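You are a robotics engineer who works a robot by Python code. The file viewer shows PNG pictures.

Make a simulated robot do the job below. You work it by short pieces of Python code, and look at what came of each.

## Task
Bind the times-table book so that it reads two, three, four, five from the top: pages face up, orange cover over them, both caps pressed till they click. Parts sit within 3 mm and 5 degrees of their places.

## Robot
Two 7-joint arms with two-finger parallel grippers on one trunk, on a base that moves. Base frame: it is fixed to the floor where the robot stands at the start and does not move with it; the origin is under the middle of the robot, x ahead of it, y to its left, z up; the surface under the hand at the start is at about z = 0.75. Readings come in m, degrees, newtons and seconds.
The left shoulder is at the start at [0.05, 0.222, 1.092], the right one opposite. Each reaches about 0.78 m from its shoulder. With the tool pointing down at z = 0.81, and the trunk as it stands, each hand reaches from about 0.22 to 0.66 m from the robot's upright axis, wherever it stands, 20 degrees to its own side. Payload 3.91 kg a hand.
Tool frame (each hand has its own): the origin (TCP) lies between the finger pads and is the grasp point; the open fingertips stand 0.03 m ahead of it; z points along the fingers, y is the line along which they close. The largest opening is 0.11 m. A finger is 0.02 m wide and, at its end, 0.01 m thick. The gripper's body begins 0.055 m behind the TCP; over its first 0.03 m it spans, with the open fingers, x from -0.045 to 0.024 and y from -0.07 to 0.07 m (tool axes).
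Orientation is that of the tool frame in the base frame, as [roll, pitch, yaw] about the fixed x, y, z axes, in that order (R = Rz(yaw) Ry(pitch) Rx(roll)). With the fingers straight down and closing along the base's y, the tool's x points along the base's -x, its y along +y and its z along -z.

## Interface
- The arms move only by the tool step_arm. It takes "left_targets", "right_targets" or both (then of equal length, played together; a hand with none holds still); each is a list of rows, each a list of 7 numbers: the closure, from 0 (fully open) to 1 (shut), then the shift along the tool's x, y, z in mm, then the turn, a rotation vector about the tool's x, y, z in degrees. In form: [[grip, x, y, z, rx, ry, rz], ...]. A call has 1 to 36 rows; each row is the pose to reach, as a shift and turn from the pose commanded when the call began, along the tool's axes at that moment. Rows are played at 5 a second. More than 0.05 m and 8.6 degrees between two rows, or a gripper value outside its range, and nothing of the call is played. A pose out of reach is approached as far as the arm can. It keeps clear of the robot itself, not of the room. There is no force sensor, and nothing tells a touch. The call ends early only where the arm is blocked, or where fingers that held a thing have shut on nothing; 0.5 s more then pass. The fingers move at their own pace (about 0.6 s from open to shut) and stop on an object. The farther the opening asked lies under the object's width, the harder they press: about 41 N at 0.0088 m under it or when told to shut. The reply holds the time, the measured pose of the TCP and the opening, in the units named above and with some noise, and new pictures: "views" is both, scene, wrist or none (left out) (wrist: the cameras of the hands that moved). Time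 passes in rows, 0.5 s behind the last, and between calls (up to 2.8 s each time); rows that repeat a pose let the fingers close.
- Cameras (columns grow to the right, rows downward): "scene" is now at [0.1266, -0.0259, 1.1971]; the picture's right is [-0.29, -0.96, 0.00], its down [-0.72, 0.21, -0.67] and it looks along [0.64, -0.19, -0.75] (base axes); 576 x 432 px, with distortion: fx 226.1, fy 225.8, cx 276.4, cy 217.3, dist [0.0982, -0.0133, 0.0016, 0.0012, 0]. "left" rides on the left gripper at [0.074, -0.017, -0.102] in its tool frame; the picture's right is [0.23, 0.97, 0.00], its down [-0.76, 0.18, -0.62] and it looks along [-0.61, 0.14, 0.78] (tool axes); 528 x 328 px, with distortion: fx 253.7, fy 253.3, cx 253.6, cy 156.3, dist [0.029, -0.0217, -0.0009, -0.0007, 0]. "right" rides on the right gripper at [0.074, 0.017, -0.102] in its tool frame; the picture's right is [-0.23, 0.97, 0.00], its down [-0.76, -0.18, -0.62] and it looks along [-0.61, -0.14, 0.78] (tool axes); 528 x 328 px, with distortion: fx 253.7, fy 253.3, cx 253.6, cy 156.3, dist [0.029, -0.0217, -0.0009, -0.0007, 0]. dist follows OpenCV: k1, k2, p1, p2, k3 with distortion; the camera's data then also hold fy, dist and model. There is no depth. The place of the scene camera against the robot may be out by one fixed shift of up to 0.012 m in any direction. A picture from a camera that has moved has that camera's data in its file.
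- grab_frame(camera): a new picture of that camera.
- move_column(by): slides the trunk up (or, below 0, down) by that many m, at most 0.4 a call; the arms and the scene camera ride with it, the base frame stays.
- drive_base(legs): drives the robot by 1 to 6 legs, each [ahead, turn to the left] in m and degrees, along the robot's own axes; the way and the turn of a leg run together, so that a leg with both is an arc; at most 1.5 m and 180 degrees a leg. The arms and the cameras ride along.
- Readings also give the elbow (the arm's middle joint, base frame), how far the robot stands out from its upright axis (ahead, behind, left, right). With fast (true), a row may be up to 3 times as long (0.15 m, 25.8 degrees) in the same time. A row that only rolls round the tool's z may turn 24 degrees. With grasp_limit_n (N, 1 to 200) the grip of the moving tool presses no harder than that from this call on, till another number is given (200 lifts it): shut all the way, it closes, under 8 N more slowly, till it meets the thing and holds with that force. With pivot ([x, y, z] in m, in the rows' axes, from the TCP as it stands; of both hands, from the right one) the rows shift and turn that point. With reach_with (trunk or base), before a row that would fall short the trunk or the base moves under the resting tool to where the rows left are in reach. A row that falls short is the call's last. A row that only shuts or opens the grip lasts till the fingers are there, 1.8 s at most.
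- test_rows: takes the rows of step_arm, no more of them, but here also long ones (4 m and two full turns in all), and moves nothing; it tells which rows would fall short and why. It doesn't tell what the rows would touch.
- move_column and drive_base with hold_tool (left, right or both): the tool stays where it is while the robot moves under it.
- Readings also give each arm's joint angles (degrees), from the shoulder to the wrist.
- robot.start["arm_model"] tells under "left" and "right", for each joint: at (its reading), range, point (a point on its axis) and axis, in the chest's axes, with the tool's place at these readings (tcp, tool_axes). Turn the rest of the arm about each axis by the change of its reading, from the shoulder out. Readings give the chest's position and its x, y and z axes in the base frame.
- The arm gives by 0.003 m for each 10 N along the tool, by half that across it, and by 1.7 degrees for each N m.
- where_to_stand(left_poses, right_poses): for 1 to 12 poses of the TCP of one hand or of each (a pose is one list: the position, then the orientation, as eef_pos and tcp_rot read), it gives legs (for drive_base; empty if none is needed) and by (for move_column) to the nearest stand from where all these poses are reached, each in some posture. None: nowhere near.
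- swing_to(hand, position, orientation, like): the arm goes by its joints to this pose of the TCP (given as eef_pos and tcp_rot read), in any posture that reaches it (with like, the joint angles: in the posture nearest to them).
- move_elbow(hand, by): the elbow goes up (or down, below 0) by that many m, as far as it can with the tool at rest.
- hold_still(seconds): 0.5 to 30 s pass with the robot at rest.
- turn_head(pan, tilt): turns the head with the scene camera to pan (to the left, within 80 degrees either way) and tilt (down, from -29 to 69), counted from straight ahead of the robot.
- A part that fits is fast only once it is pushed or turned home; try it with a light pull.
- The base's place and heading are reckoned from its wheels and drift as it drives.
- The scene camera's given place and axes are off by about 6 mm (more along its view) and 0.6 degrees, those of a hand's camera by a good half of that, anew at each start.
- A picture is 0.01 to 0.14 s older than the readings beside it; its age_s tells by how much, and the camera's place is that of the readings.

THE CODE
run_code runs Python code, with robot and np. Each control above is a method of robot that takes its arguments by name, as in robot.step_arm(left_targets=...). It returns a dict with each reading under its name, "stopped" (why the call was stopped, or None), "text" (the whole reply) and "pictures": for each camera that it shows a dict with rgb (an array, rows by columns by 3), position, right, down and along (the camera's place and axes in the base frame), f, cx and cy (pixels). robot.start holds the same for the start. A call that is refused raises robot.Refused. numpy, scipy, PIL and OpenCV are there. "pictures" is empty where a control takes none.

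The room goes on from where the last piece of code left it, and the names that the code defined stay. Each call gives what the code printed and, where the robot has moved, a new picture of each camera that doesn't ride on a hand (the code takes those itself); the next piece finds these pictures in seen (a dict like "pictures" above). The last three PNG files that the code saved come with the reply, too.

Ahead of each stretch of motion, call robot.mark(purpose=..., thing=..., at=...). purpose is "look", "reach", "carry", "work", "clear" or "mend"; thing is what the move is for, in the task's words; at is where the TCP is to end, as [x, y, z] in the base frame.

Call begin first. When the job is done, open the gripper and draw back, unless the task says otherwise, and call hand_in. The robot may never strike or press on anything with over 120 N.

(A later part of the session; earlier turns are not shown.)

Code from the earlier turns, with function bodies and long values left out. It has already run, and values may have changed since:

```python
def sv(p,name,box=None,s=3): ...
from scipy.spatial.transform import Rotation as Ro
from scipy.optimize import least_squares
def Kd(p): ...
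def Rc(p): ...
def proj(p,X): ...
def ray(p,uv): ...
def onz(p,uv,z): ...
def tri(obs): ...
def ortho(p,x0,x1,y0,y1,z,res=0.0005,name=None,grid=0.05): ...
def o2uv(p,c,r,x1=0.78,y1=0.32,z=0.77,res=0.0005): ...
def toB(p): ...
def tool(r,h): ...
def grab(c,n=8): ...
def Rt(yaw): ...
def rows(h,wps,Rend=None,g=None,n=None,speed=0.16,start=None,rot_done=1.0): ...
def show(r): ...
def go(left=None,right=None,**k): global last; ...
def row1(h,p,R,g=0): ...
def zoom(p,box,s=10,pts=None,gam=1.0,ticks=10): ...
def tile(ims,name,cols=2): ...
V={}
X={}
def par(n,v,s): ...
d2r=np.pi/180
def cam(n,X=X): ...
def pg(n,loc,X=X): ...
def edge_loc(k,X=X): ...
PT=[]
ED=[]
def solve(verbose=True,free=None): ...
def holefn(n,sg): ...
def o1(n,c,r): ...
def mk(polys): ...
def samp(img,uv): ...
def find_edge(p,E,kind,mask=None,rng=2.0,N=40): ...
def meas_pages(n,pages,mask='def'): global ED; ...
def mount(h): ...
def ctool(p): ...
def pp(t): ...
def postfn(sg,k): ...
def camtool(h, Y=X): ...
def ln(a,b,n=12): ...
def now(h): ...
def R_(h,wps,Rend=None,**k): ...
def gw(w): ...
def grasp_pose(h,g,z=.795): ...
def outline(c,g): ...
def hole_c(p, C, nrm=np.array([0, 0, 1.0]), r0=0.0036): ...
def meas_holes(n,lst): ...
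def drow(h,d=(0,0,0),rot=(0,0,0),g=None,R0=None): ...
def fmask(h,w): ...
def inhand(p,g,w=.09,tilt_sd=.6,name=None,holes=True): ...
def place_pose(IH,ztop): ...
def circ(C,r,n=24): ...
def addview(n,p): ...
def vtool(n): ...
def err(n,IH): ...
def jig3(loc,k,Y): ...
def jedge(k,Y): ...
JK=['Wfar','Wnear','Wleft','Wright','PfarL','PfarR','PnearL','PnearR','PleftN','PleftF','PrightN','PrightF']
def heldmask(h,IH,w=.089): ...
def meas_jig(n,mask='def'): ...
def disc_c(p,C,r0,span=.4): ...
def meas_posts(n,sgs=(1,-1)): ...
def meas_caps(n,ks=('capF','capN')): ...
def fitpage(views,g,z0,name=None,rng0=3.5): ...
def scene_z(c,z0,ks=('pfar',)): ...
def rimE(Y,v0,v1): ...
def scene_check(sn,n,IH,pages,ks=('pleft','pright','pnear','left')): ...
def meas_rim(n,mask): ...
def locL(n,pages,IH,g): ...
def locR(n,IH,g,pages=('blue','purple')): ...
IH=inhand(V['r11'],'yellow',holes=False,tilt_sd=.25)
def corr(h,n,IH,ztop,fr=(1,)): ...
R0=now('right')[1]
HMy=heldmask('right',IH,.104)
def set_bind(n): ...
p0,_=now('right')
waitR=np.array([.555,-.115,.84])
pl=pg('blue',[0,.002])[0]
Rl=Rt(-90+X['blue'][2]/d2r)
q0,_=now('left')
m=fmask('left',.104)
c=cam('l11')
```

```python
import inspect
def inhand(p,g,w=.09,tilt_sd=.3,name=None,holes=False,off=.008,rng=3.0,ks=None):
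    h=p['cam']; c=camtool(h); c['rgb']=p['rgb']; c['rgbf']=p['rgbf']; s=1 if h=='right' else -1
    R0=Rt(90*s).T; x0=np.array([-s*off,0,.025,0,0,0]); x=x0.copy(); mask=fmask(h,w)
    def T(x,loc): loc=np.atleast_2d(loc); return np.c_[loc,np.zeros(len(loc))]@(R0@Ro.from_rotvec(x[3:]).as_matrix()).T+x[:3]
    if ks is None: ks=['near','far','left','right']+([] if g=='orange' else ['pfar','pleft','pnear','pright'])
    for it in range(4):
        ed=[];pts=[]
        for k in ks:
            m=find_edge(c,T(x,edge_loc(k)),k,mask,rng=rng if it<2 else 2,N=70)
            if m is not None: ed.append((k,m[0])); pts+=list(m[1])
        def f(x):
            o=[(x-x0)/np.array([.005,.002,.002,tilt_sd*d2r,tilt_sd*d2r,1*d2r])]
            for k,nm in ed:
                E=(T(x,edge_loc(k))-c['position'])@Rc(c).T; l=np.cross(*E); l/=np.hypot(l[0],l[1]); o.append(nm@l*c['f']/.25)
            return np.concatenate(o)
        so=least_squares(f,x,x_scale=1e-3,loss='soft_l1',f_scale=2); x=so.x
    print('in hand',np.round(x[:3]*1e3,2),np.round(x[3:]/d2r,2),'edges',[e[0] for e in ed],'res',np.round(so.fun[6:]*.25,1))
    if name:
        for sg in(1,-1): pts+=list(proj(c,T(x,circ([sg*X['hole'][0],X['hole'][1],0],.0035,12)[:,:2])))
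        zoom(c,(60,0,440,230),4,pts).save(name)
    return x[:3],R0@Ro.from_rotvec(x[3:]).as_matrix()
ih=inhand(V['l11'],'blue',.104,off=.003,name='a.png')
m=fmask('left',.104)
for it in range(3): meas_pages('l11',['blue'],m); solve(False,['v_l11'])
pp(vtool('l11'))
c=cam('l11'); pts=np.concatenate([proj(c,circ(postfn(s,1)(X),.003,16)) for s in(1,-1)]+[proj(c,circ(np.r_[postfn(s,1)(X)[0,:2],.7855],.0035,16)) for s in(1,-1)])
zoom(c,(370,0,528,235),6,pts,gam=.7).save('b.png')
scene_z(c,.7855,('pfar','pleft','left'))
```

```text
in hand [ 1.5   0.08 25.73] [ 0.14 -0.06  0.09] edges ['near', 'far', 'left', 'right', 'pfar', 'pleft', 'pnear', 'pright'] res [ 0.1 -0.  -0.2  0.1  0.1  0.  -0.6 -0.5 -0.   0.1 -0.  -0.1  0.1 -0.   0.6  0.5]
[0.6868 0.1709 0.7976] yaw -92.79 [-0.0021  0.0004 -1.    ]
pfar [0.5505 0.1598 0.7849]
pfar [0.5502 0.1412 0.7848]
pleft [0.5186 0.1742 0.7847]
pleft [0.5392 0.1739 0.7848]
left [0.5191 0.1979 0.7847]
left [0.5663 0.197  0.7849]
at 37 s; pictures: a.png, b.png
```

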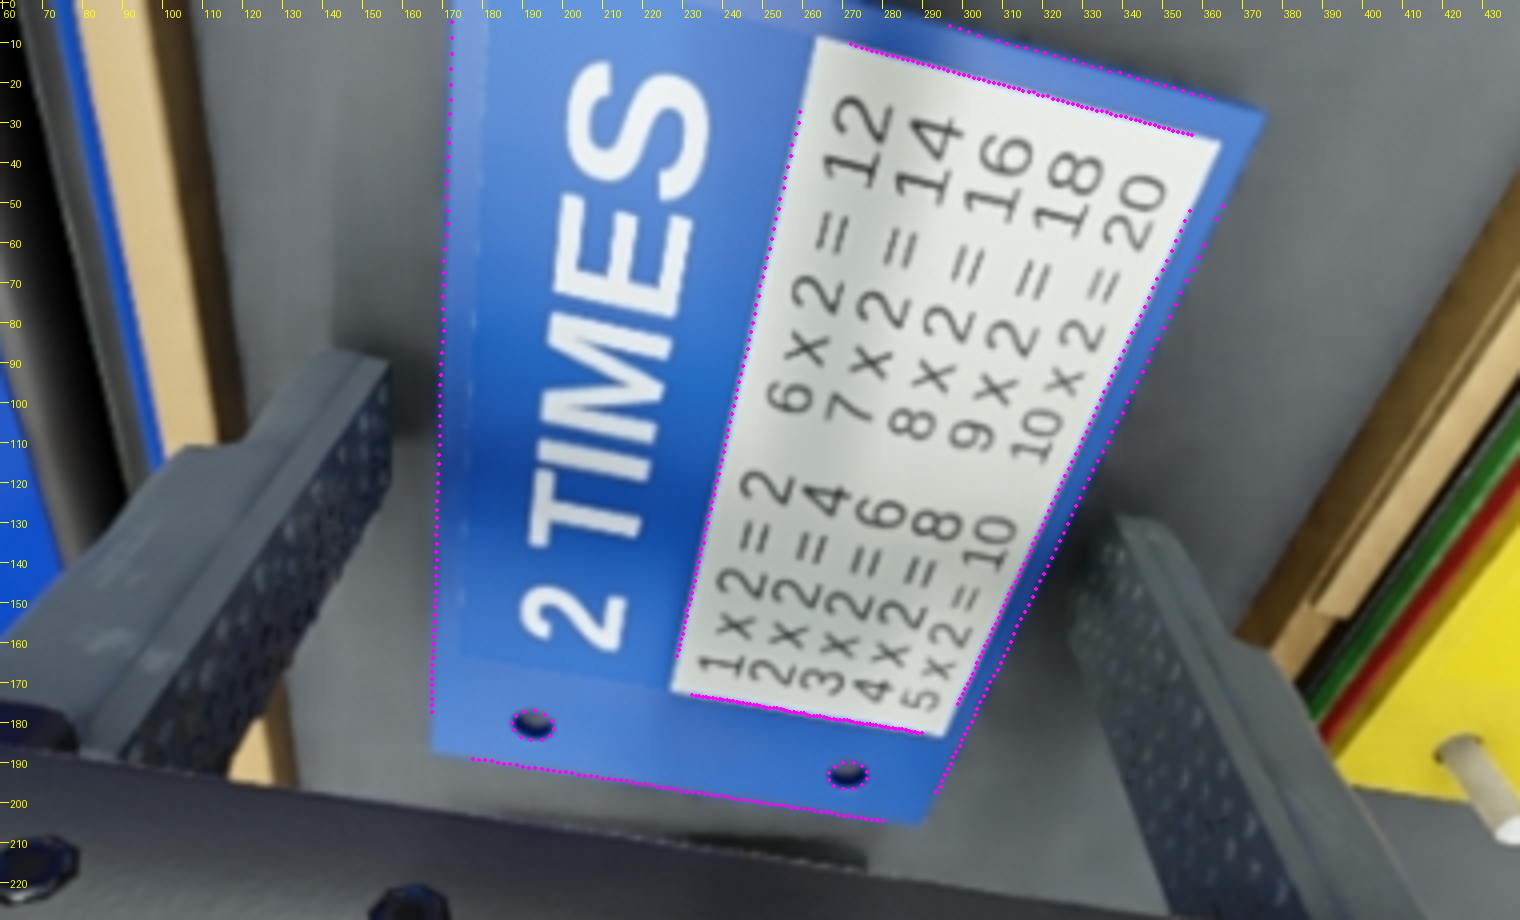

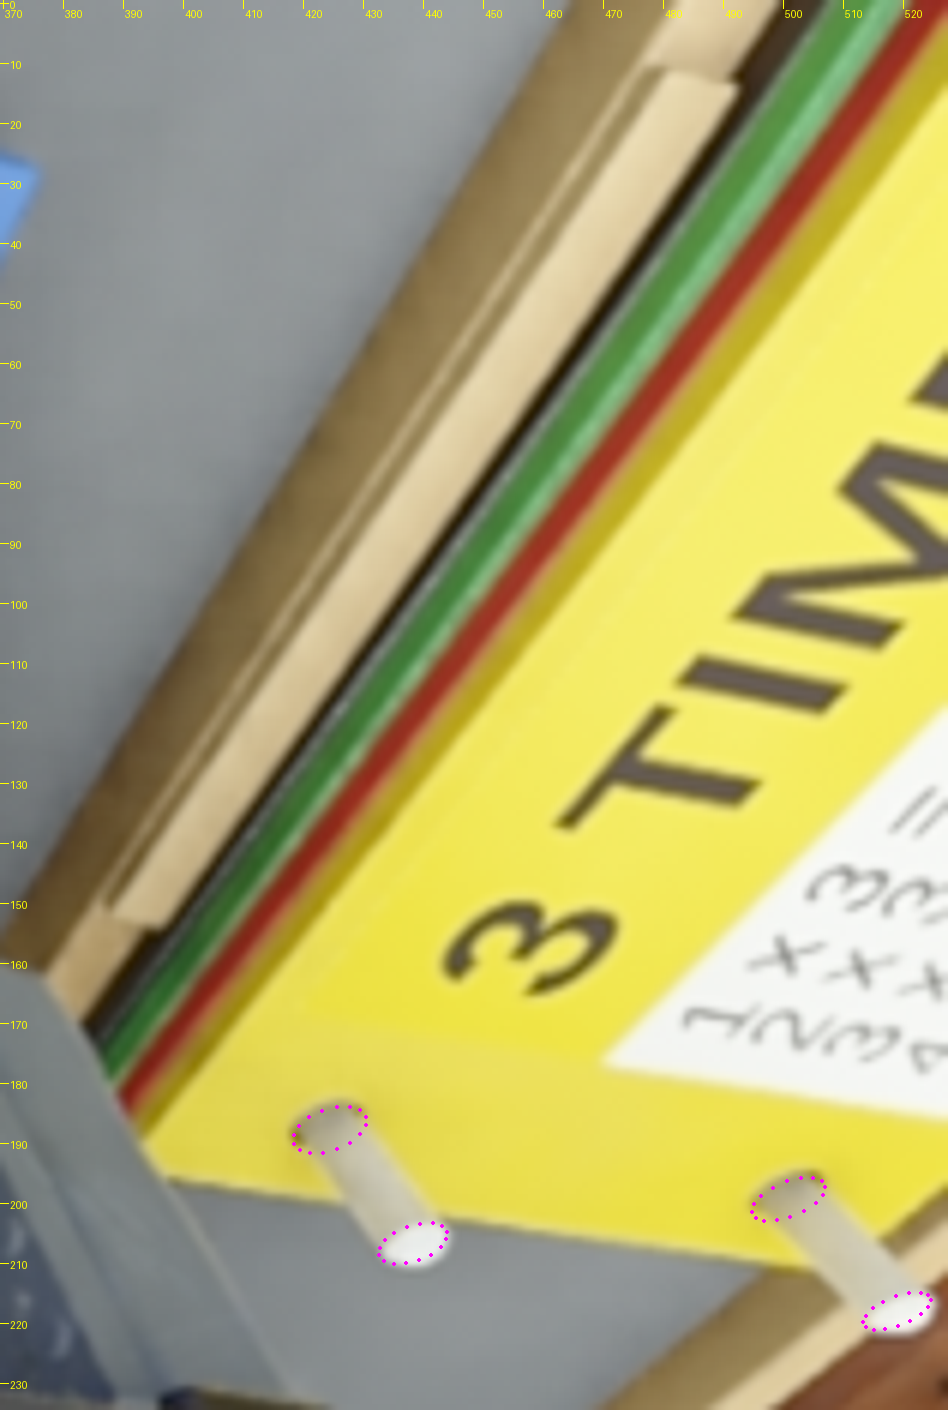

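```python
robot.mark(purpose="reach",thing="two-times page",at=toB(pl))
r=go(left=[drow('left',(0,0,-.0008),g=gw(.096)),drow('left',(0,0,-.0008),g=gw(.078))],grasp_limit_n=20)
assert .086<r['left_gripper_width']<.091
IH=inhand(grab('left'),'blue',off=.0015,tilt_sd=.2)
pt,Rg=place_pose(IH,.813); pt=pt+[.02,0,0]; p0,_=now('left'); d=pt-p0
robot.mark(purpose="carry",thing="two-times page",at=toB(pt))
w=[p0+[0,0,.015],np.r_[(p0+.2*d)[:2],.838],np.r_[(p0+.6*d)[:2],.845],pt]
r=go(left=R_('left',w,Rg,n=9))
addview('l12',grab('left')); pp(ctool(V['l12'])); IH=inhand(V['l12'],'blue',off=.0015,tilt_sd=.2)
HL_=heldmask('left',IH)
pts=meas_rim('l12',HL_); solve(False,['v_l12'])
for it in range(3): q=meas_pages('l12',['orange'],HL_)+meas_jig('l12',HL_); solve(False,['v_l12'])
print([e[4] for e in ED if e[0]=='l12'])
c=cam('l12'); zoom(c,(0,0,528,240),3,pts+q+list(outline(c,'orange'))).save('a.png')
zoom(c,(310,0,450,100),10,proj(c,np.concatenate([ln(*jedge(k,X)) for k in JK])),gam=.7).save('b.png')
zoom(c,(0,20,140,200),7,gam=.9).save('c.png')
```

```text
left [0.6861 0.1725 0.7957] yaw -92.80 z [-0.0017  0.0001 -1.    ] w 0.089 [87.6, 19.7, -108.5, 64.5, -83.5, 71.6, -48.3]
right [ 0.5541 -0.1155  0.8384] yaw 89.20 z [-0.0017  0.     -1.    ] w 0.1039 [80.2, 43.4, -90.2, 108.0, -99.0, 85.5, -24.7]
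t 38.3 stopped None chest [0.1466, -0.0122, 1.0935] [0.1458, -0.0064, -24.0]
in hand [ 1.34  0.24 24.31] [0.16 0.08 0.07] edges ['near', 'far', 'left', 'right', 'pfar', 'pleft', 'pnear', 'pright'] res [ 0.1 -0.1 -0.1  0.2  0.   0.1 -0.8 -0.5 -0.1 -0.  -0.1 -0.1  0.1 -0.   0.6  0.5]
left [0.5628 0.1369 0.8366] yaw -91.40 z [ 0.0018  0.0017 -1.    ] w 0.089 [95.2, 28.8, -109.0, 102.0, -89.0, 72.8, -18.6]
right [ 0.5542 -0.1156  0.8384] yaw 89.20 z [-0.0017  0.     -1.    ] w 0.1039 [80.2, 43.4, -90.2, 108.0, -99.0, 85.5, -24.7]
t 40.6 stopped None chest [0.1466, -0.0123, 1.0935] [0.1458, -0.0064, -24.0]
[0.5634 0.1375 0.8369] yaw -91.38 [ 0.0012  0.0009 -1.    ]
in hand [ 1.45  0.22 24.26] [0.15 0.03 0.12] edges ['near', 'far', 'left', 'right', 'pfar', 'pleft', 'pnear', 'pright'] res [ 0.3 -0.1 -0.1  0.2  0.2  0.1 -1.2 -1.2 -0.1  0.1 -0.3 -0.2 -0.  -0.   0.9  0.8]
l12 rim 36 0.1 [0.4522 0.0588 0.4534 0.1579]
['rim', 'jig Wnear', 'jig PnearR']
at 41 s; pictures: scene, a.png, b.png, c.png
```

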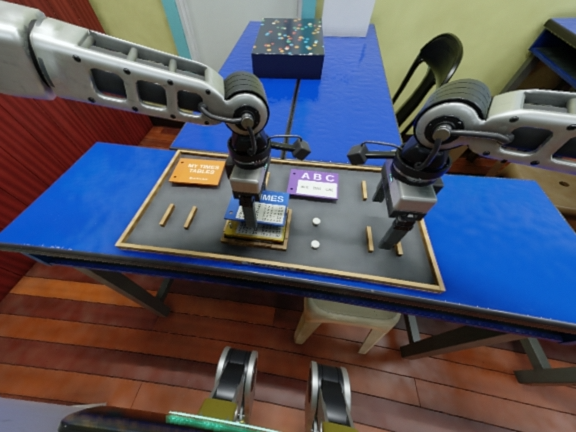

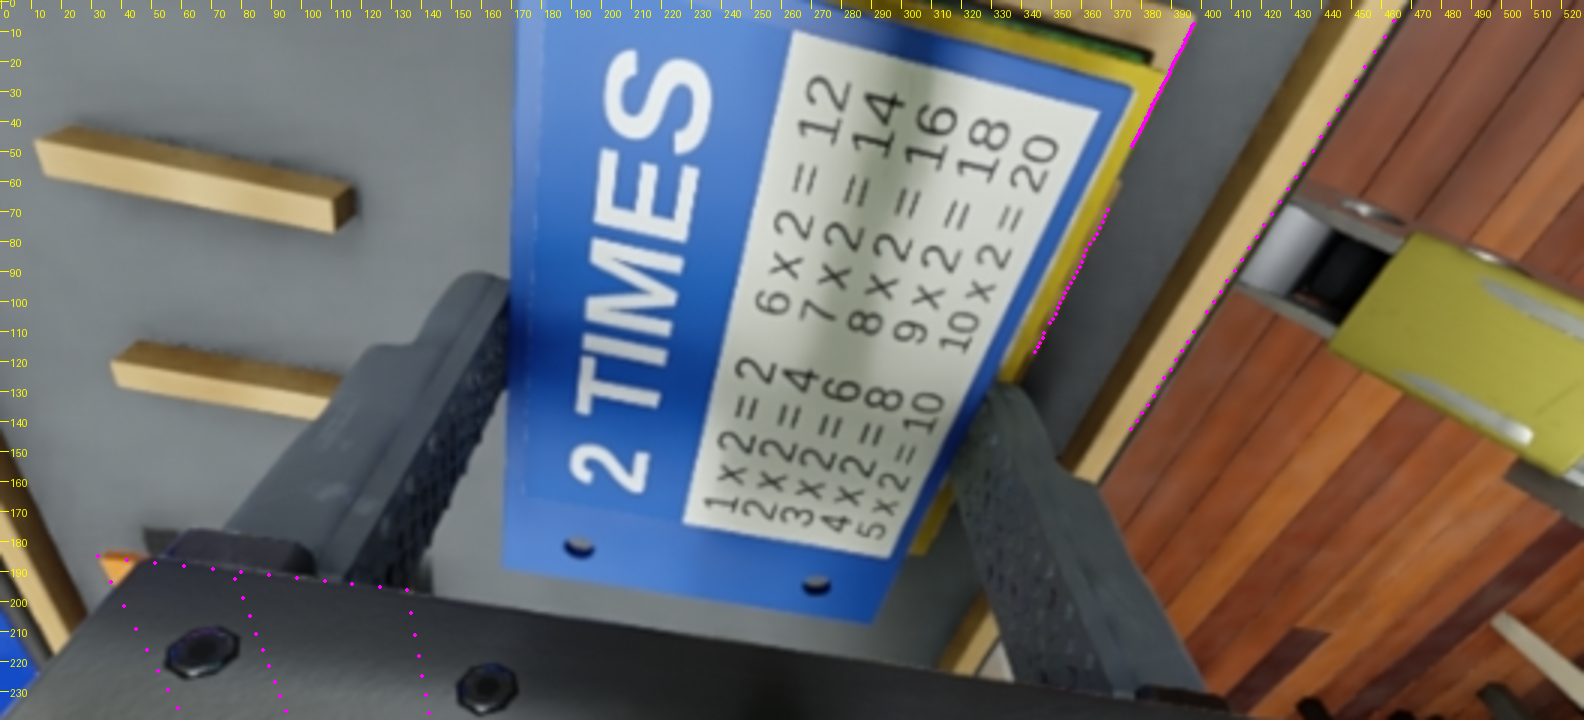

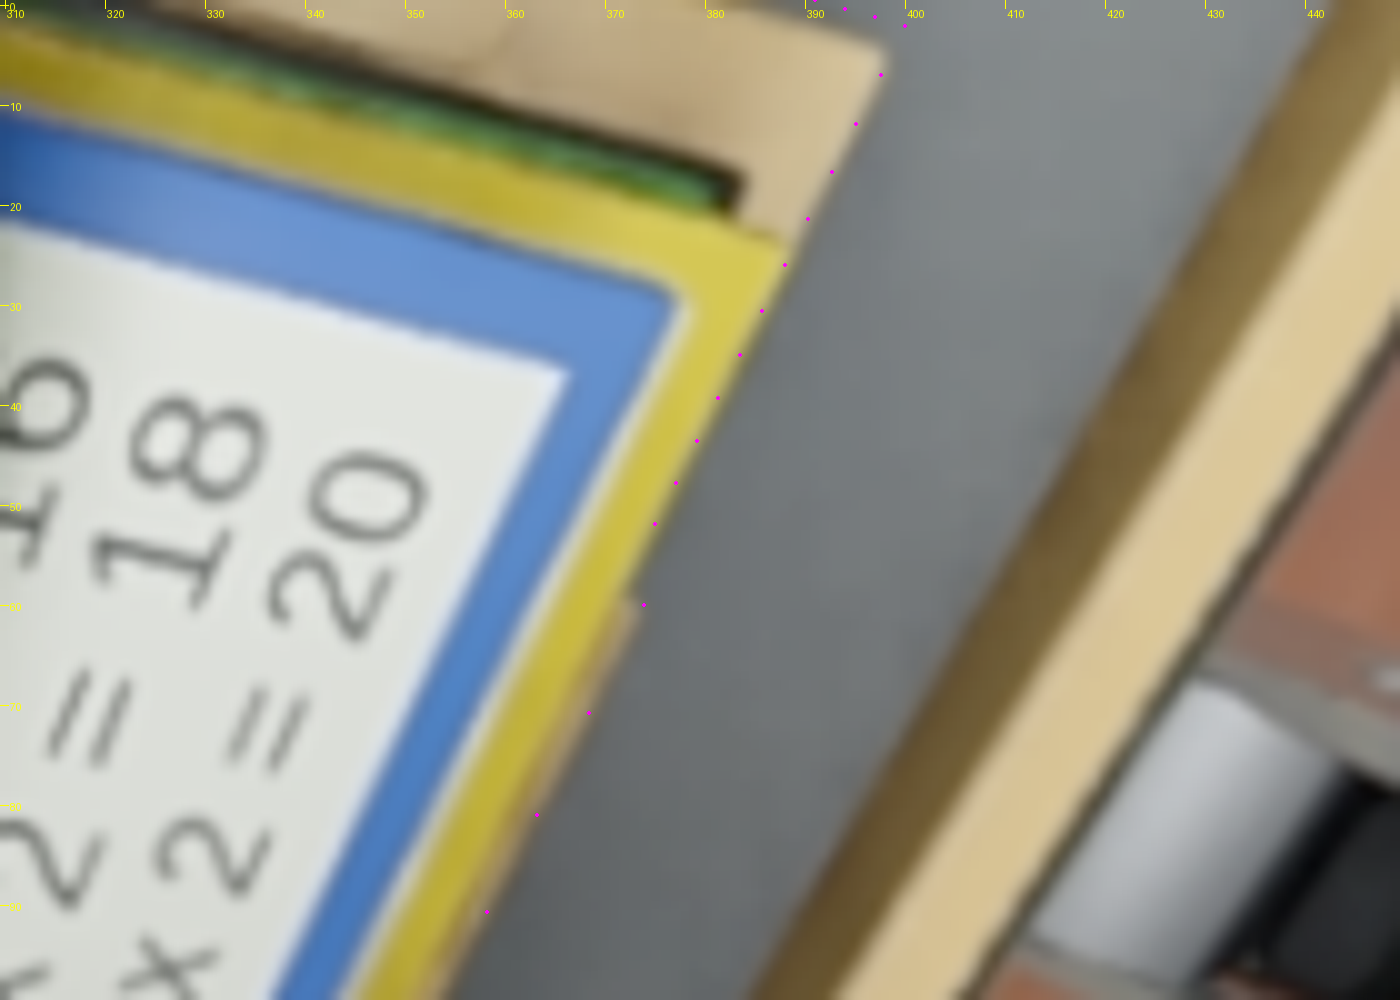

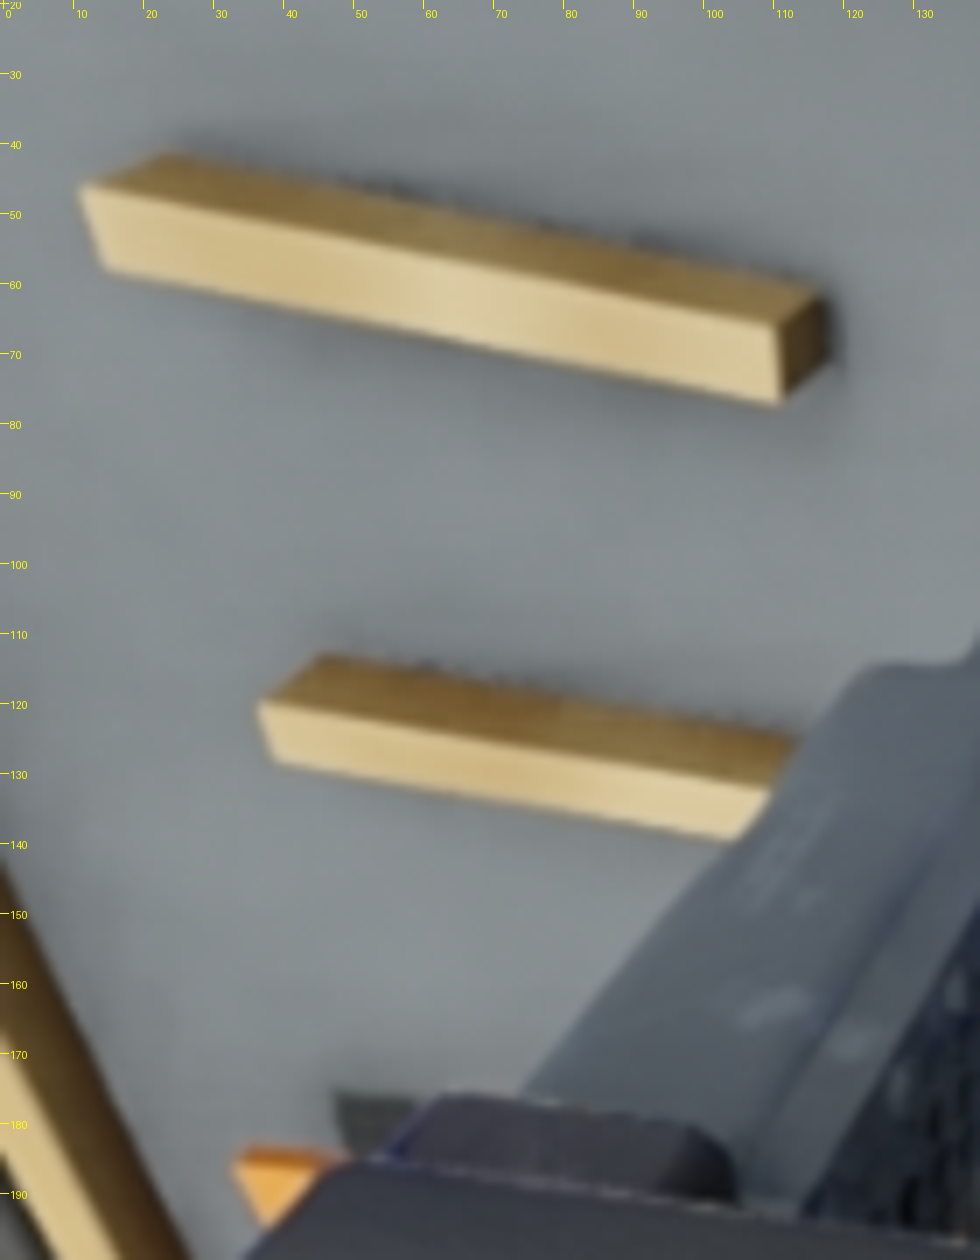

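```python
ED[:]=[e for e in ED if not(e[0]=='l12' and e[4]=='jig PnearR')]
PT.append(('l12',lambda Y:jig3([-Y['jd'][0],-Y['jd'][1]],0,Y),np.array([398.6,4.4]),.4,'jigc'))
PT.append(('l12',lambda Y:pg('orange',[Y['dim'][0],-Y['dim'][1]],Y),np.array([32.4,185.2]),.4,'orc'))
solve(['v_l12'],['v_l12']); c=cam('l12')
print(onz(c,[(388.6,24)],.7848),pg('bind',[-.0448,-.0625]))
for ks in [['far','left','pfar','pleft','pnear'],['far','left','pfar','pleft','pnear','right','pright']]:
    IH=inhand(V['l12'],'blue',off=.0015,tilt_sd=.2,ks=ks); print(err('l12',IH))
zr=X['zp'][0]-.004; RIS={}
for k,q in dict(A1=[(10.5,46),(110.5,66)],A2=[(14.3,58),(111.3,77.7)],A3=[(110.5,66),(111.3,77.7)],B1=[(36.2,119.7),(105,131.8)],B2=[(38.8,128.6),(101,139.3)]).items():
    E=onz(c,q,zr)
    if k=='A3': E=E.mean(0)+(E-E.mean(0))*1.1
    m=find_edge(c,E,k,None,rng=1.5)
    if m is None: print(k,'none'); continue
    D=m[0]@Rc(c); Q=c['position']+D*((zr-c['position'][2])/D[:,2])[:,None]; dirn=(Q[1]-Q[0])/np.linalg.norm(Q[1]-Q[0])
    RIS[k]=Q[0]+np.outer((E-Q[0])@dirn,dirn); print(k,RIS[k][:,:2].ravel())
print(X['blue'])
```

```text
cost 51.54182796025061 n 714
v_l12 [ 1.39 -0.48 -0.55  0.43  0.66 -1.84] +- [0.46 0.43 0.26 1.85 1.52 1.16]
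  big ('s0', 'orange far', 0.3) [-0.82 -0.4 ]
[[0.4983 0.0734 0.7848]] [[0.4976 0.0733 0.7718]]
in hand [ 1.15  0.22 24.36] [-0.02  0.03  0.04] edges ['far', 'left', 'pfar', 'pleft', 'pnear'] res [-0.1  0.   0.2  0.  -0.  -0.  -0.1 -0.1  0.1 -0.2]
[0.5621 0.1365 0.837 ] yaw -91.28 [ 0.0019  0.0006 -1.    ]
post - hole bottom 1 [-18.6   -0.22  -8.08]
post - hole bottom -1 [-18.6   -0.46  -8.  ]
(array([-0.0186, -0.0003, -0.008 ]), np.float64(0.25280254065976865))
in hand [ 1.48  0.23 24.2 ] [0.1  0.04 0.08] edges ['far', 'left', 'pfar', 'pleft', 'pnear', 'right', 'pright'] res [-0.1  0.2  0.2  0.1 -0.1 -0.  -0.3 -0.2  0.1 -0.  -1.1 -1.2  0.9  0.8]
[0.5621 0.1365 0.837 ] yaw -91.28 [ 0.0019  0.0006 -1.    ]
post - hole bottom 1 [-18.54   0.09  -8.34]
post - hole bottom -1 [-18.55  -0.12  -8.28]
(array([-0.0185, -0.    , -0.0083]), np.float64(0.20980438432076445))
A1 [0.7155 0.1355 0.6555 0.136 ]
A2 [0.7158 0.1432 0.6561 0.1438]
A3 [0.6556 0.1354 0.6564 0.1444]
B1 [0.716  0.1903 0.6669 0.1908]
B2 [0.7165 0.1984 0.6711 0.1987]
[ 0.6865  0.1696 -0.0467]
at 41 s; pictures: none, as the robot has not moved
```

```python
IH=inhand(V['l12'],'blue',off=.0015,tilt_sd=.2,ks=['far','left','pfar','pleft','pnear'])
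def meas_ris(n,mask):
    ED[:]=[e for e in ED if not(e[0]==n and e[4].split()[0]=='ris')]; p=cam(n); pts=[]
    for k,E in RIS.items():
        m=find_edge(p,E,k,mask,rng=3)
        if m is not None: ED.append((n,(lambda Y,E=E:E),m[0],.2 if k!='A3' else .25,'ris '+k)); pts+=list(m[1])
    return pts
def locL(n,IH,g,off,ks=None):
    addview(n,grab('left')); pp(ctool(V[n])); m=heldmask('left',IH)
    meas_rim(n,m); solve(False,['v_'+n])
    for it in range(3): meas_ris(n,m); solve(False,['v_'+n])
    print([e[4] for e in ED if e[0]==n])
    inhand(V[n],g,tilt_sd=1,off=off,ks=ks); e=err(n,IH); print(e)
    c=cam(n); pts=np.concatenate([proj(c,circ(postfn(s,1)(X),.003,16)) for s in(1,-1)])
    tile([zoom(c,(175,162,295,212),12,pts,gam=.8),zoom(c,(175,162,295,212),12,gam=.8)],'b.png',1); return e
t,R=vtool('l12'); pt,Rg=place_pose(IH,.8062); rv=Ro.from_matrix(Rg@R.T).as_rotvec(degrees=True); d=pt-t; print(d,rv)
robot.mark(purpose="carry",thing="two-times page",at=toB([.5435,.1365,.815]))
r=go(left=[drow('left',d*[a,a,b],rv*a,R0=R) for a,b in [(.5,.15),(.9,.5),(1,1)]])
KB=['far','left','pfar','pleft','pnear','near']
locL('l13',IH,'blue',.0015,KB)
```

```text
in hand [ 1.15  0.22 24.36] [-0.02  0.03  0.04] edges ['far', 'left', 'pfar', 'pleft', 'pnear'] res [-0.1  0.   0.2  0.  -0.  -0.  -0.1 -0.1  0.1 -0.2]
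[-0.0183 -0.0003 -0.0065] [-0.013   0.0803  0.253 ]
left [0.5434 0.1362 0.8308] yaw -91.40 z [ 0.0018  0.0017 -1.    ] w 0.089 [95.4, 29.2, -110.7, 106.0, -90.5, 71.3, -15.0]
right [ 0.5542 -0.1156  0.8382] yaw 89.20 z [-0.0017  0.     -1.    ] w 0.1039 [80.0, 43.3, -90.4, 107.9, -99.2, 85.4, -24.7]
t 41.4 stopped None chest [0.1477, -0.0109, 1.0953] [0.1458, -0.0064, -24.0]
[0.5426 0.136  0.8293] yaw -91.38 [ 0.0017 -0.0007 -1.    ]
l13 rim 30 0.16 [0.4506 0.0629 0.4515 0.1427]
['rim', 'ris A1', 'ris A2', 'ris A3', 'ris B1', 'ris B2']
in hand [ 1.38  0.22 24.37] [0.22 0.21 0.05] edges ['far', 'left', 'pfar', 'pleft', 'pnear', 'near'] res [-0.1  0.1  0.3  0.  -0.   0.  -0.1 -0.1  0.  -0.   0.1 -0.2]
[0.5442 0.1358 0.8311] yaw -91.42 [ 0.0034 -0.0002 -1.    ]
post - hole bottom 1 [-0.85  0.56 -2.18]
post - hole bottom -1 [-0.86  0.18 -2.02]
(array([-0.0009,  0.0004, -0.0021]), np.float64(0.39271002988563025))
at 41 s; pictures: scene, b.png
```

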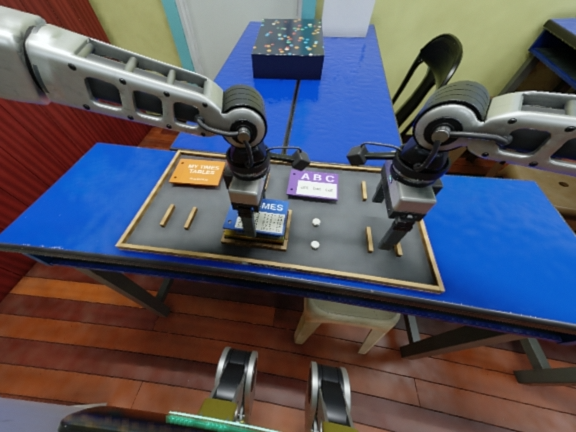

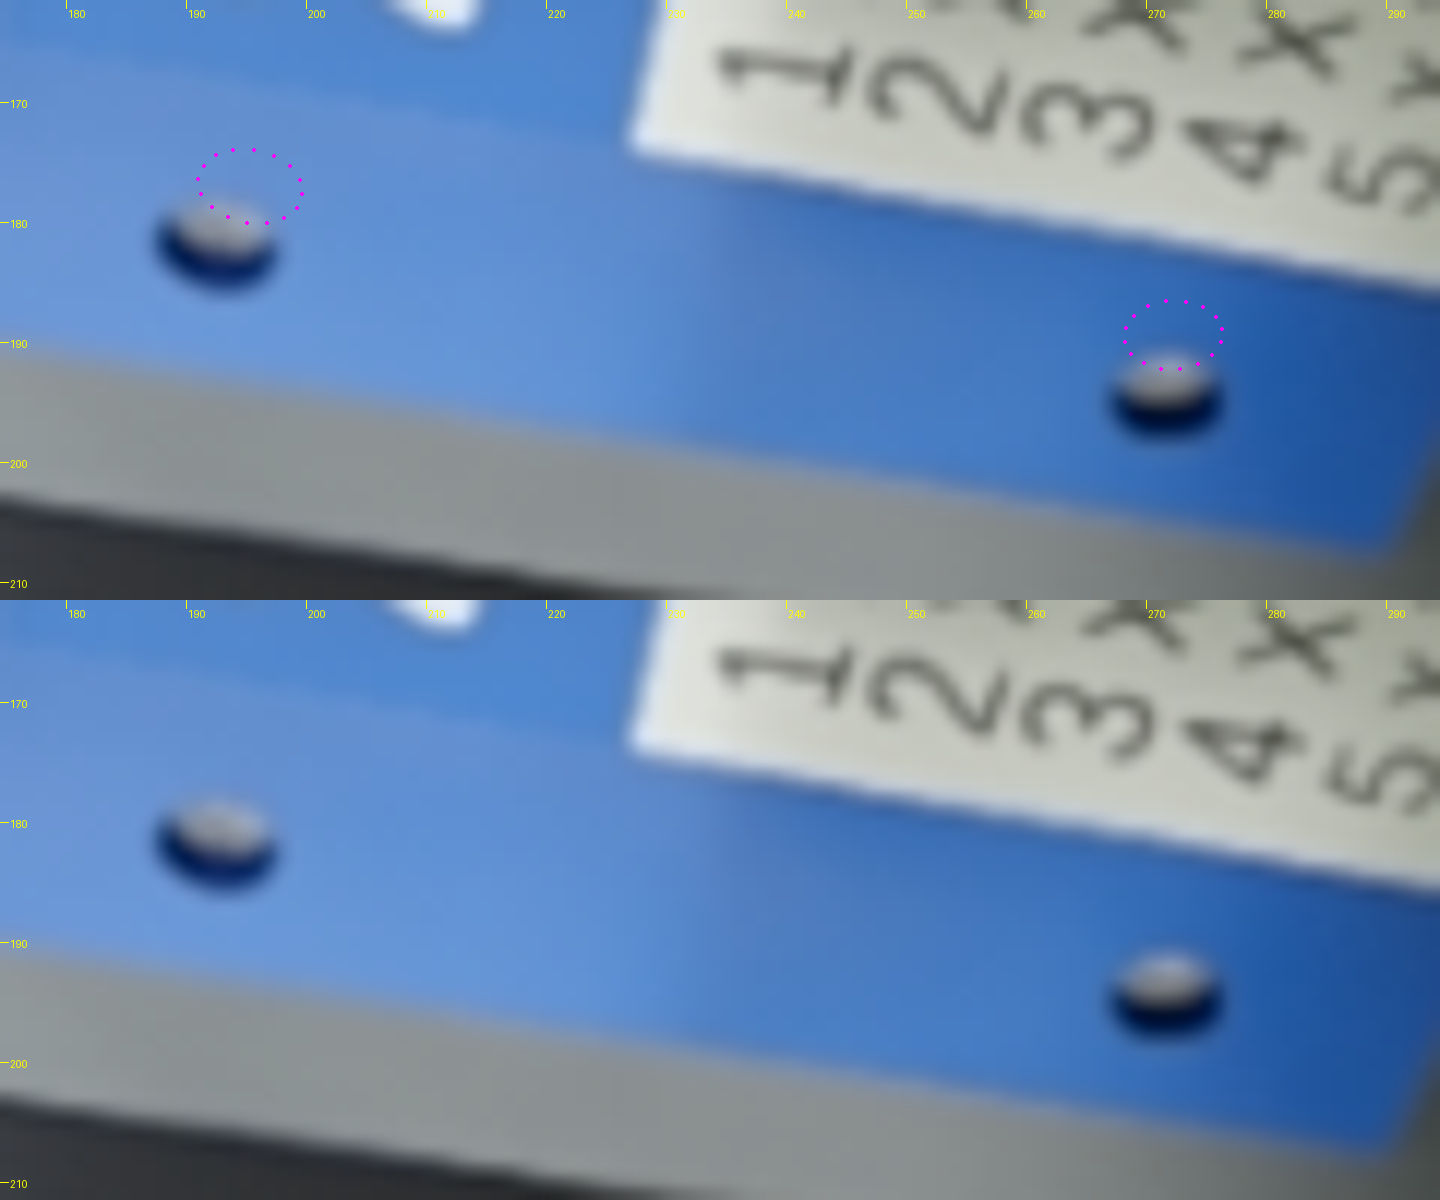

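```python
r=go(left=corr('left','l13',IH,.8049))
locL('l14',IH,'blue',.0015,KB)
```

```text
corr [-0.4211  0.353  -1.8718] [0.0281 0.1645 0.393 ]
left [0.5432 0.1377 0.8284] yaw -90.70 z [ 0. -0. -1.] w 0.089 [95.2, 29.4, -110.8, 106.0, -90.7, 71.2, -14.6]
right [ 0.5541 -0.1155  0.8384] yaw 89.20 z [-0.0017  0.     -1.    ] w 0.1039 [80.0, 43.3, -90.4, 107.9, -99.2, 85.4, -24.7]
t 42.0 stopped None chest [0.1477, -0.0108, 1.0953] [0.1458, -0.0064, -24.0]
[0.5454 0.1367 0.8289] yaw -90.80 [ 0.0015 -0.0005 -1.    ]
l14 rim 29 0.08 [0.4527 0.061  0.4534 0.1436]
['rim', 'ris A1', 'ris A2', 'ris A3', 'ris B1', 'ris B2']
in hand [ 1.33  0.22 24.36] [0.16 0.17 0.06] edges ['far', 'left', 'pfar', 'pleft', 'pnear', 'near'] res [-0.1  0.   0.3  0.  -0.   0.  -0.1 -0.1  0.  -0.1  0.1 -0.2]
[0.5443 0.1367 0.8298] yaw -90.78 [ 0.0014  0.0002 -1.    ]
post - hole bottom 1 [-0.39 -0.61 -0.78]
post - hole bottom -1 [-0.39 -0.38 -0.73]
(array([-0.0004, -0.0005, -0.0008]), np.float64(-0.24052250982717793))
at 42 s; pictures: scene, b.png
```

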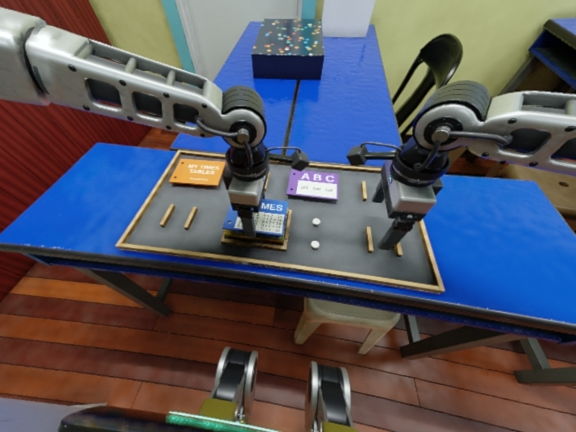

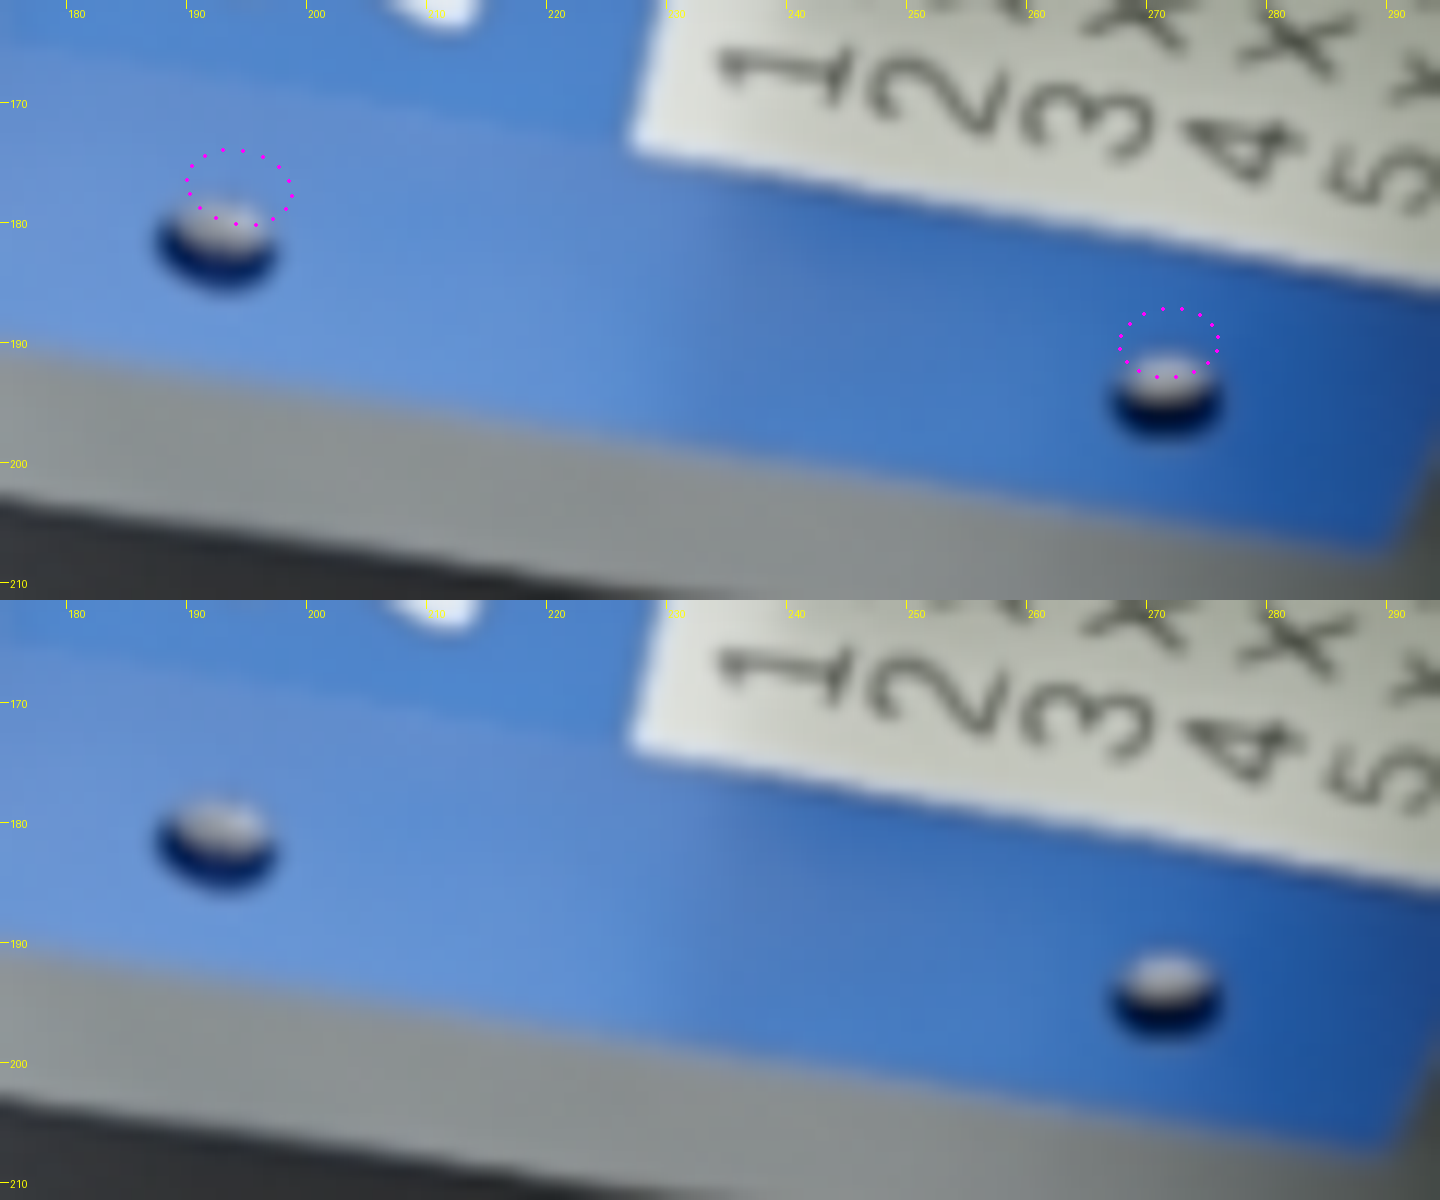

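```python
R0=now('left')[1]
r=go(left=[drow('left',(-.0005,-.0004,-z),(0,0,-.1),R0=R0) for z in(.0005,.003,.0068)])
locL('l15',IH,'blue',.0015,KB)
```

```text
left [0.5428 0.1365 0.8218] yaw -90.80 z [ 0.0017 -0.0018 -1.    ] w 0.089 [94.4, 29.1, -111.1, 105.7, -91.5, 70.6, -14.3]
right [ 0.554  -0.1156  0.8384] yaw 89.20 z [-0.0017  0.     -1.    ] w 0.1039 [80.0, 43.3, -90.4, 107.9, -99.2, 85.4, -24.7]
t 43.1 stopped None chest [0.1476, -0.0108, 1.0953] [0.1458, -0.0064, -24.0]
[0.5436 0.1361 0.8235] yaw -90.80 [ 0.0021 -0.0009 -1.    ]
l15 rim 30 0.11 [0.4506 0.0604 0.4516 0.143 ]
['rim', 'ris A1', 'ris A2', 'ris A3', 'ris B1', 'ris B2']
in hand [ 1.08  0.25 24.4 ] [-0.05  0.21  0.21] edges ['far', 'left', 'pfar', 'pleft', 'pnear', 'near'] res [-0.  -0.   0.2  0.  -0.1  0.1 -0.1 -0.1  0.   0.   0.1 -0.2]
[0.5438 0.1361 0.8232] yaw -90.80 [ 0.0026 -0.0008 -1.    ]
post - hole bottom 1 [0.03 0.04 5.86]
post - hole bottom -1 [0.04 0.25 5.97]
(array([0.    , 0.0001, 0.0059]), np.float64(-0.22024438921199144))
at 43 s; pictures: scene, b.png
```

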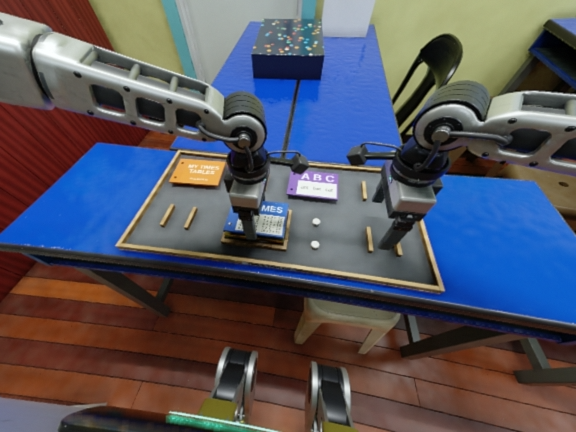

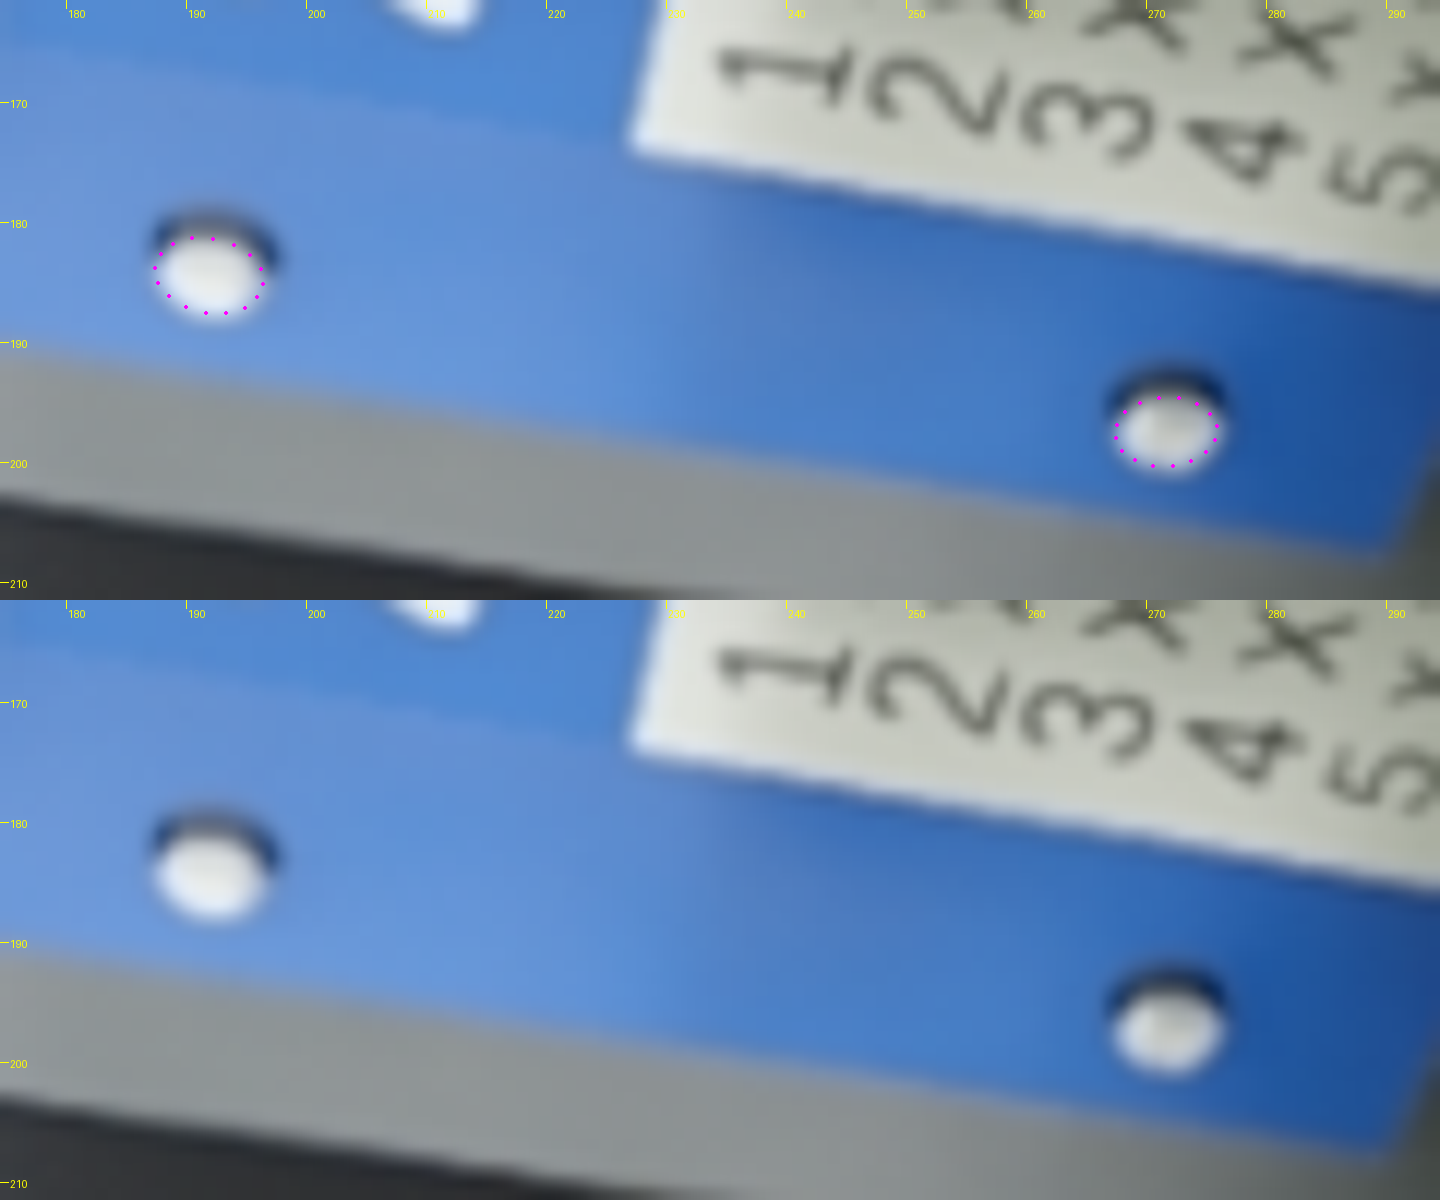

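```python
R0=now('left')[1]
r=go(left=[drow('left',(0,.0001,-z),R0=R0) for z in(.004,.008)]+[drow('left',(0,.0001,-.008),R0=R0,g=gw(.104))])
addview('l16',grab('left')); m=heldmask('left',IH,.104)
meas_rim('l16',m); solve(False,['v_l16'])
for it in range(3): meas_ris('l16',m); meas_jig('l16',m); solve(False,['v_l16'])
print([e[4] for e in ED if e[0]=='l16']); pp(vtool('l16')); bold=X['bind'].copy(); set_bind('l16')
c=cam('l16'); fitpage([(c,fmask('left',.104),['pfar','pleft','pnear','pright','left','far'])],'blue',.789)
zoom(c,(0,0,528,240),3,np.concatenate([proj(c,circ(postfn(s,1)(X),.003,12)) for s in(1,-1)])).save('c.png')
pl=pg('orange',[0,.004])[0]; pl[2]=.7967; Rl=Rt(-90+X['orange'][2]/d2r); p0,_=now('left'); d=pl-p0
robot.mark(purpose="reach",thing="orange cover",at=toB(pl))
r=go(left=R_('left',[p0+[0,0,.016],np.r_[(p0+.1*d)[:2],.848],np.r_[(p0+.5*d)[:2],.852],np.r_[(p0+.9*d)[:2],.836],pl+[0,0,.016],pl],Rl,n=12))
addview('l17',grab('left')); pp(ctool(V['l17']))
ih=inhand(V['l17'],'orange',.104,off=.004,name='a.png',rng=4)
zoom(V['l17'],(0,0,528,240),3).save('b.png')
```

```text
left [0.5434 0.1358 0.8142] yaw -90.80 z [ 0.0017 -0.0018 -1.    ] w 0.1041 [93.4, 28.8, -111.6, 105.1, -92.4, 69.9, -14.3]
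right [ 0.554  -0.1156  0.8384] yaw 89.20 z [-0.0017  0.     -1.    ] w 0.1039 [80.0, 43.3, -90.4, 107.9, -99.2, 85.4, -24.7]
t 44.0 stopped None chest [0.1476, -0.0108, 1.0953] [0.1458, -0.0064, -24.0]
l16 rim 28 0.11 [0.4505 0.0574 0.4512 0.1345]
['rim', 'ris A1', 'ris A2', 'ris A3', 'ris B1', 'ris B2', 'jig Wfar', 'jig PfarL', 'jig PnearR']
[0.544  0.136  0.8145] yaw -90.75 [ 0.0027 -0.0017 -1.    ]
1 [-0.27  0.22  0.  ] 2.92 0.15
-1 [-0.71 -0.3   0.  ] 2.45 0.45
bind [ 0.5435  0.135  -0.008 ] 0.05641284430078098
blue [543.96 134.86 788.61] [-0.27 -0.3  -0.65] ['pfar', 'pleft', 'pnear', 'pright', 'left', 'far'] [-0.   0.1 -0.1 -0.1  0.1 -0.1  0.  -0.   0.1  0.1 -0.  -0. ]
left [0.6915 0.3291 0.7975] yaw -87.70 z [-0.0037  0.0051 -1.    ] w 0.1041 [88.5, 37.1, -110.0, 64.6, -82.0, 71.0, -61.0]
right [ 0.554  -0.1156  0.8387] yaw 89.20 z [ 0. -0. -1.] w 0.1039 [80.2, 43.4, -90.2, 108.0, -99.0, 85.5, -24.6]
t 46.9 stopped None chest [0.1461, -0.0113, 1.0929] [0.1458, -0.0064, -24.0]
[0.6925 0.3291 0.7991] yaw -87.70 [-0.0029  0.0048 -1.    ]
in hand [ 4.97  2.36 26.16] [-0.04 -0.08  0.01] edges ['near', 'far', 'left', 'right'] res [ 0.  -0.1 -0.1  0.   0.1 -0.1  0.   0. ]
at 47 s; pictures: scene, c.png, a.png, b.png
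```

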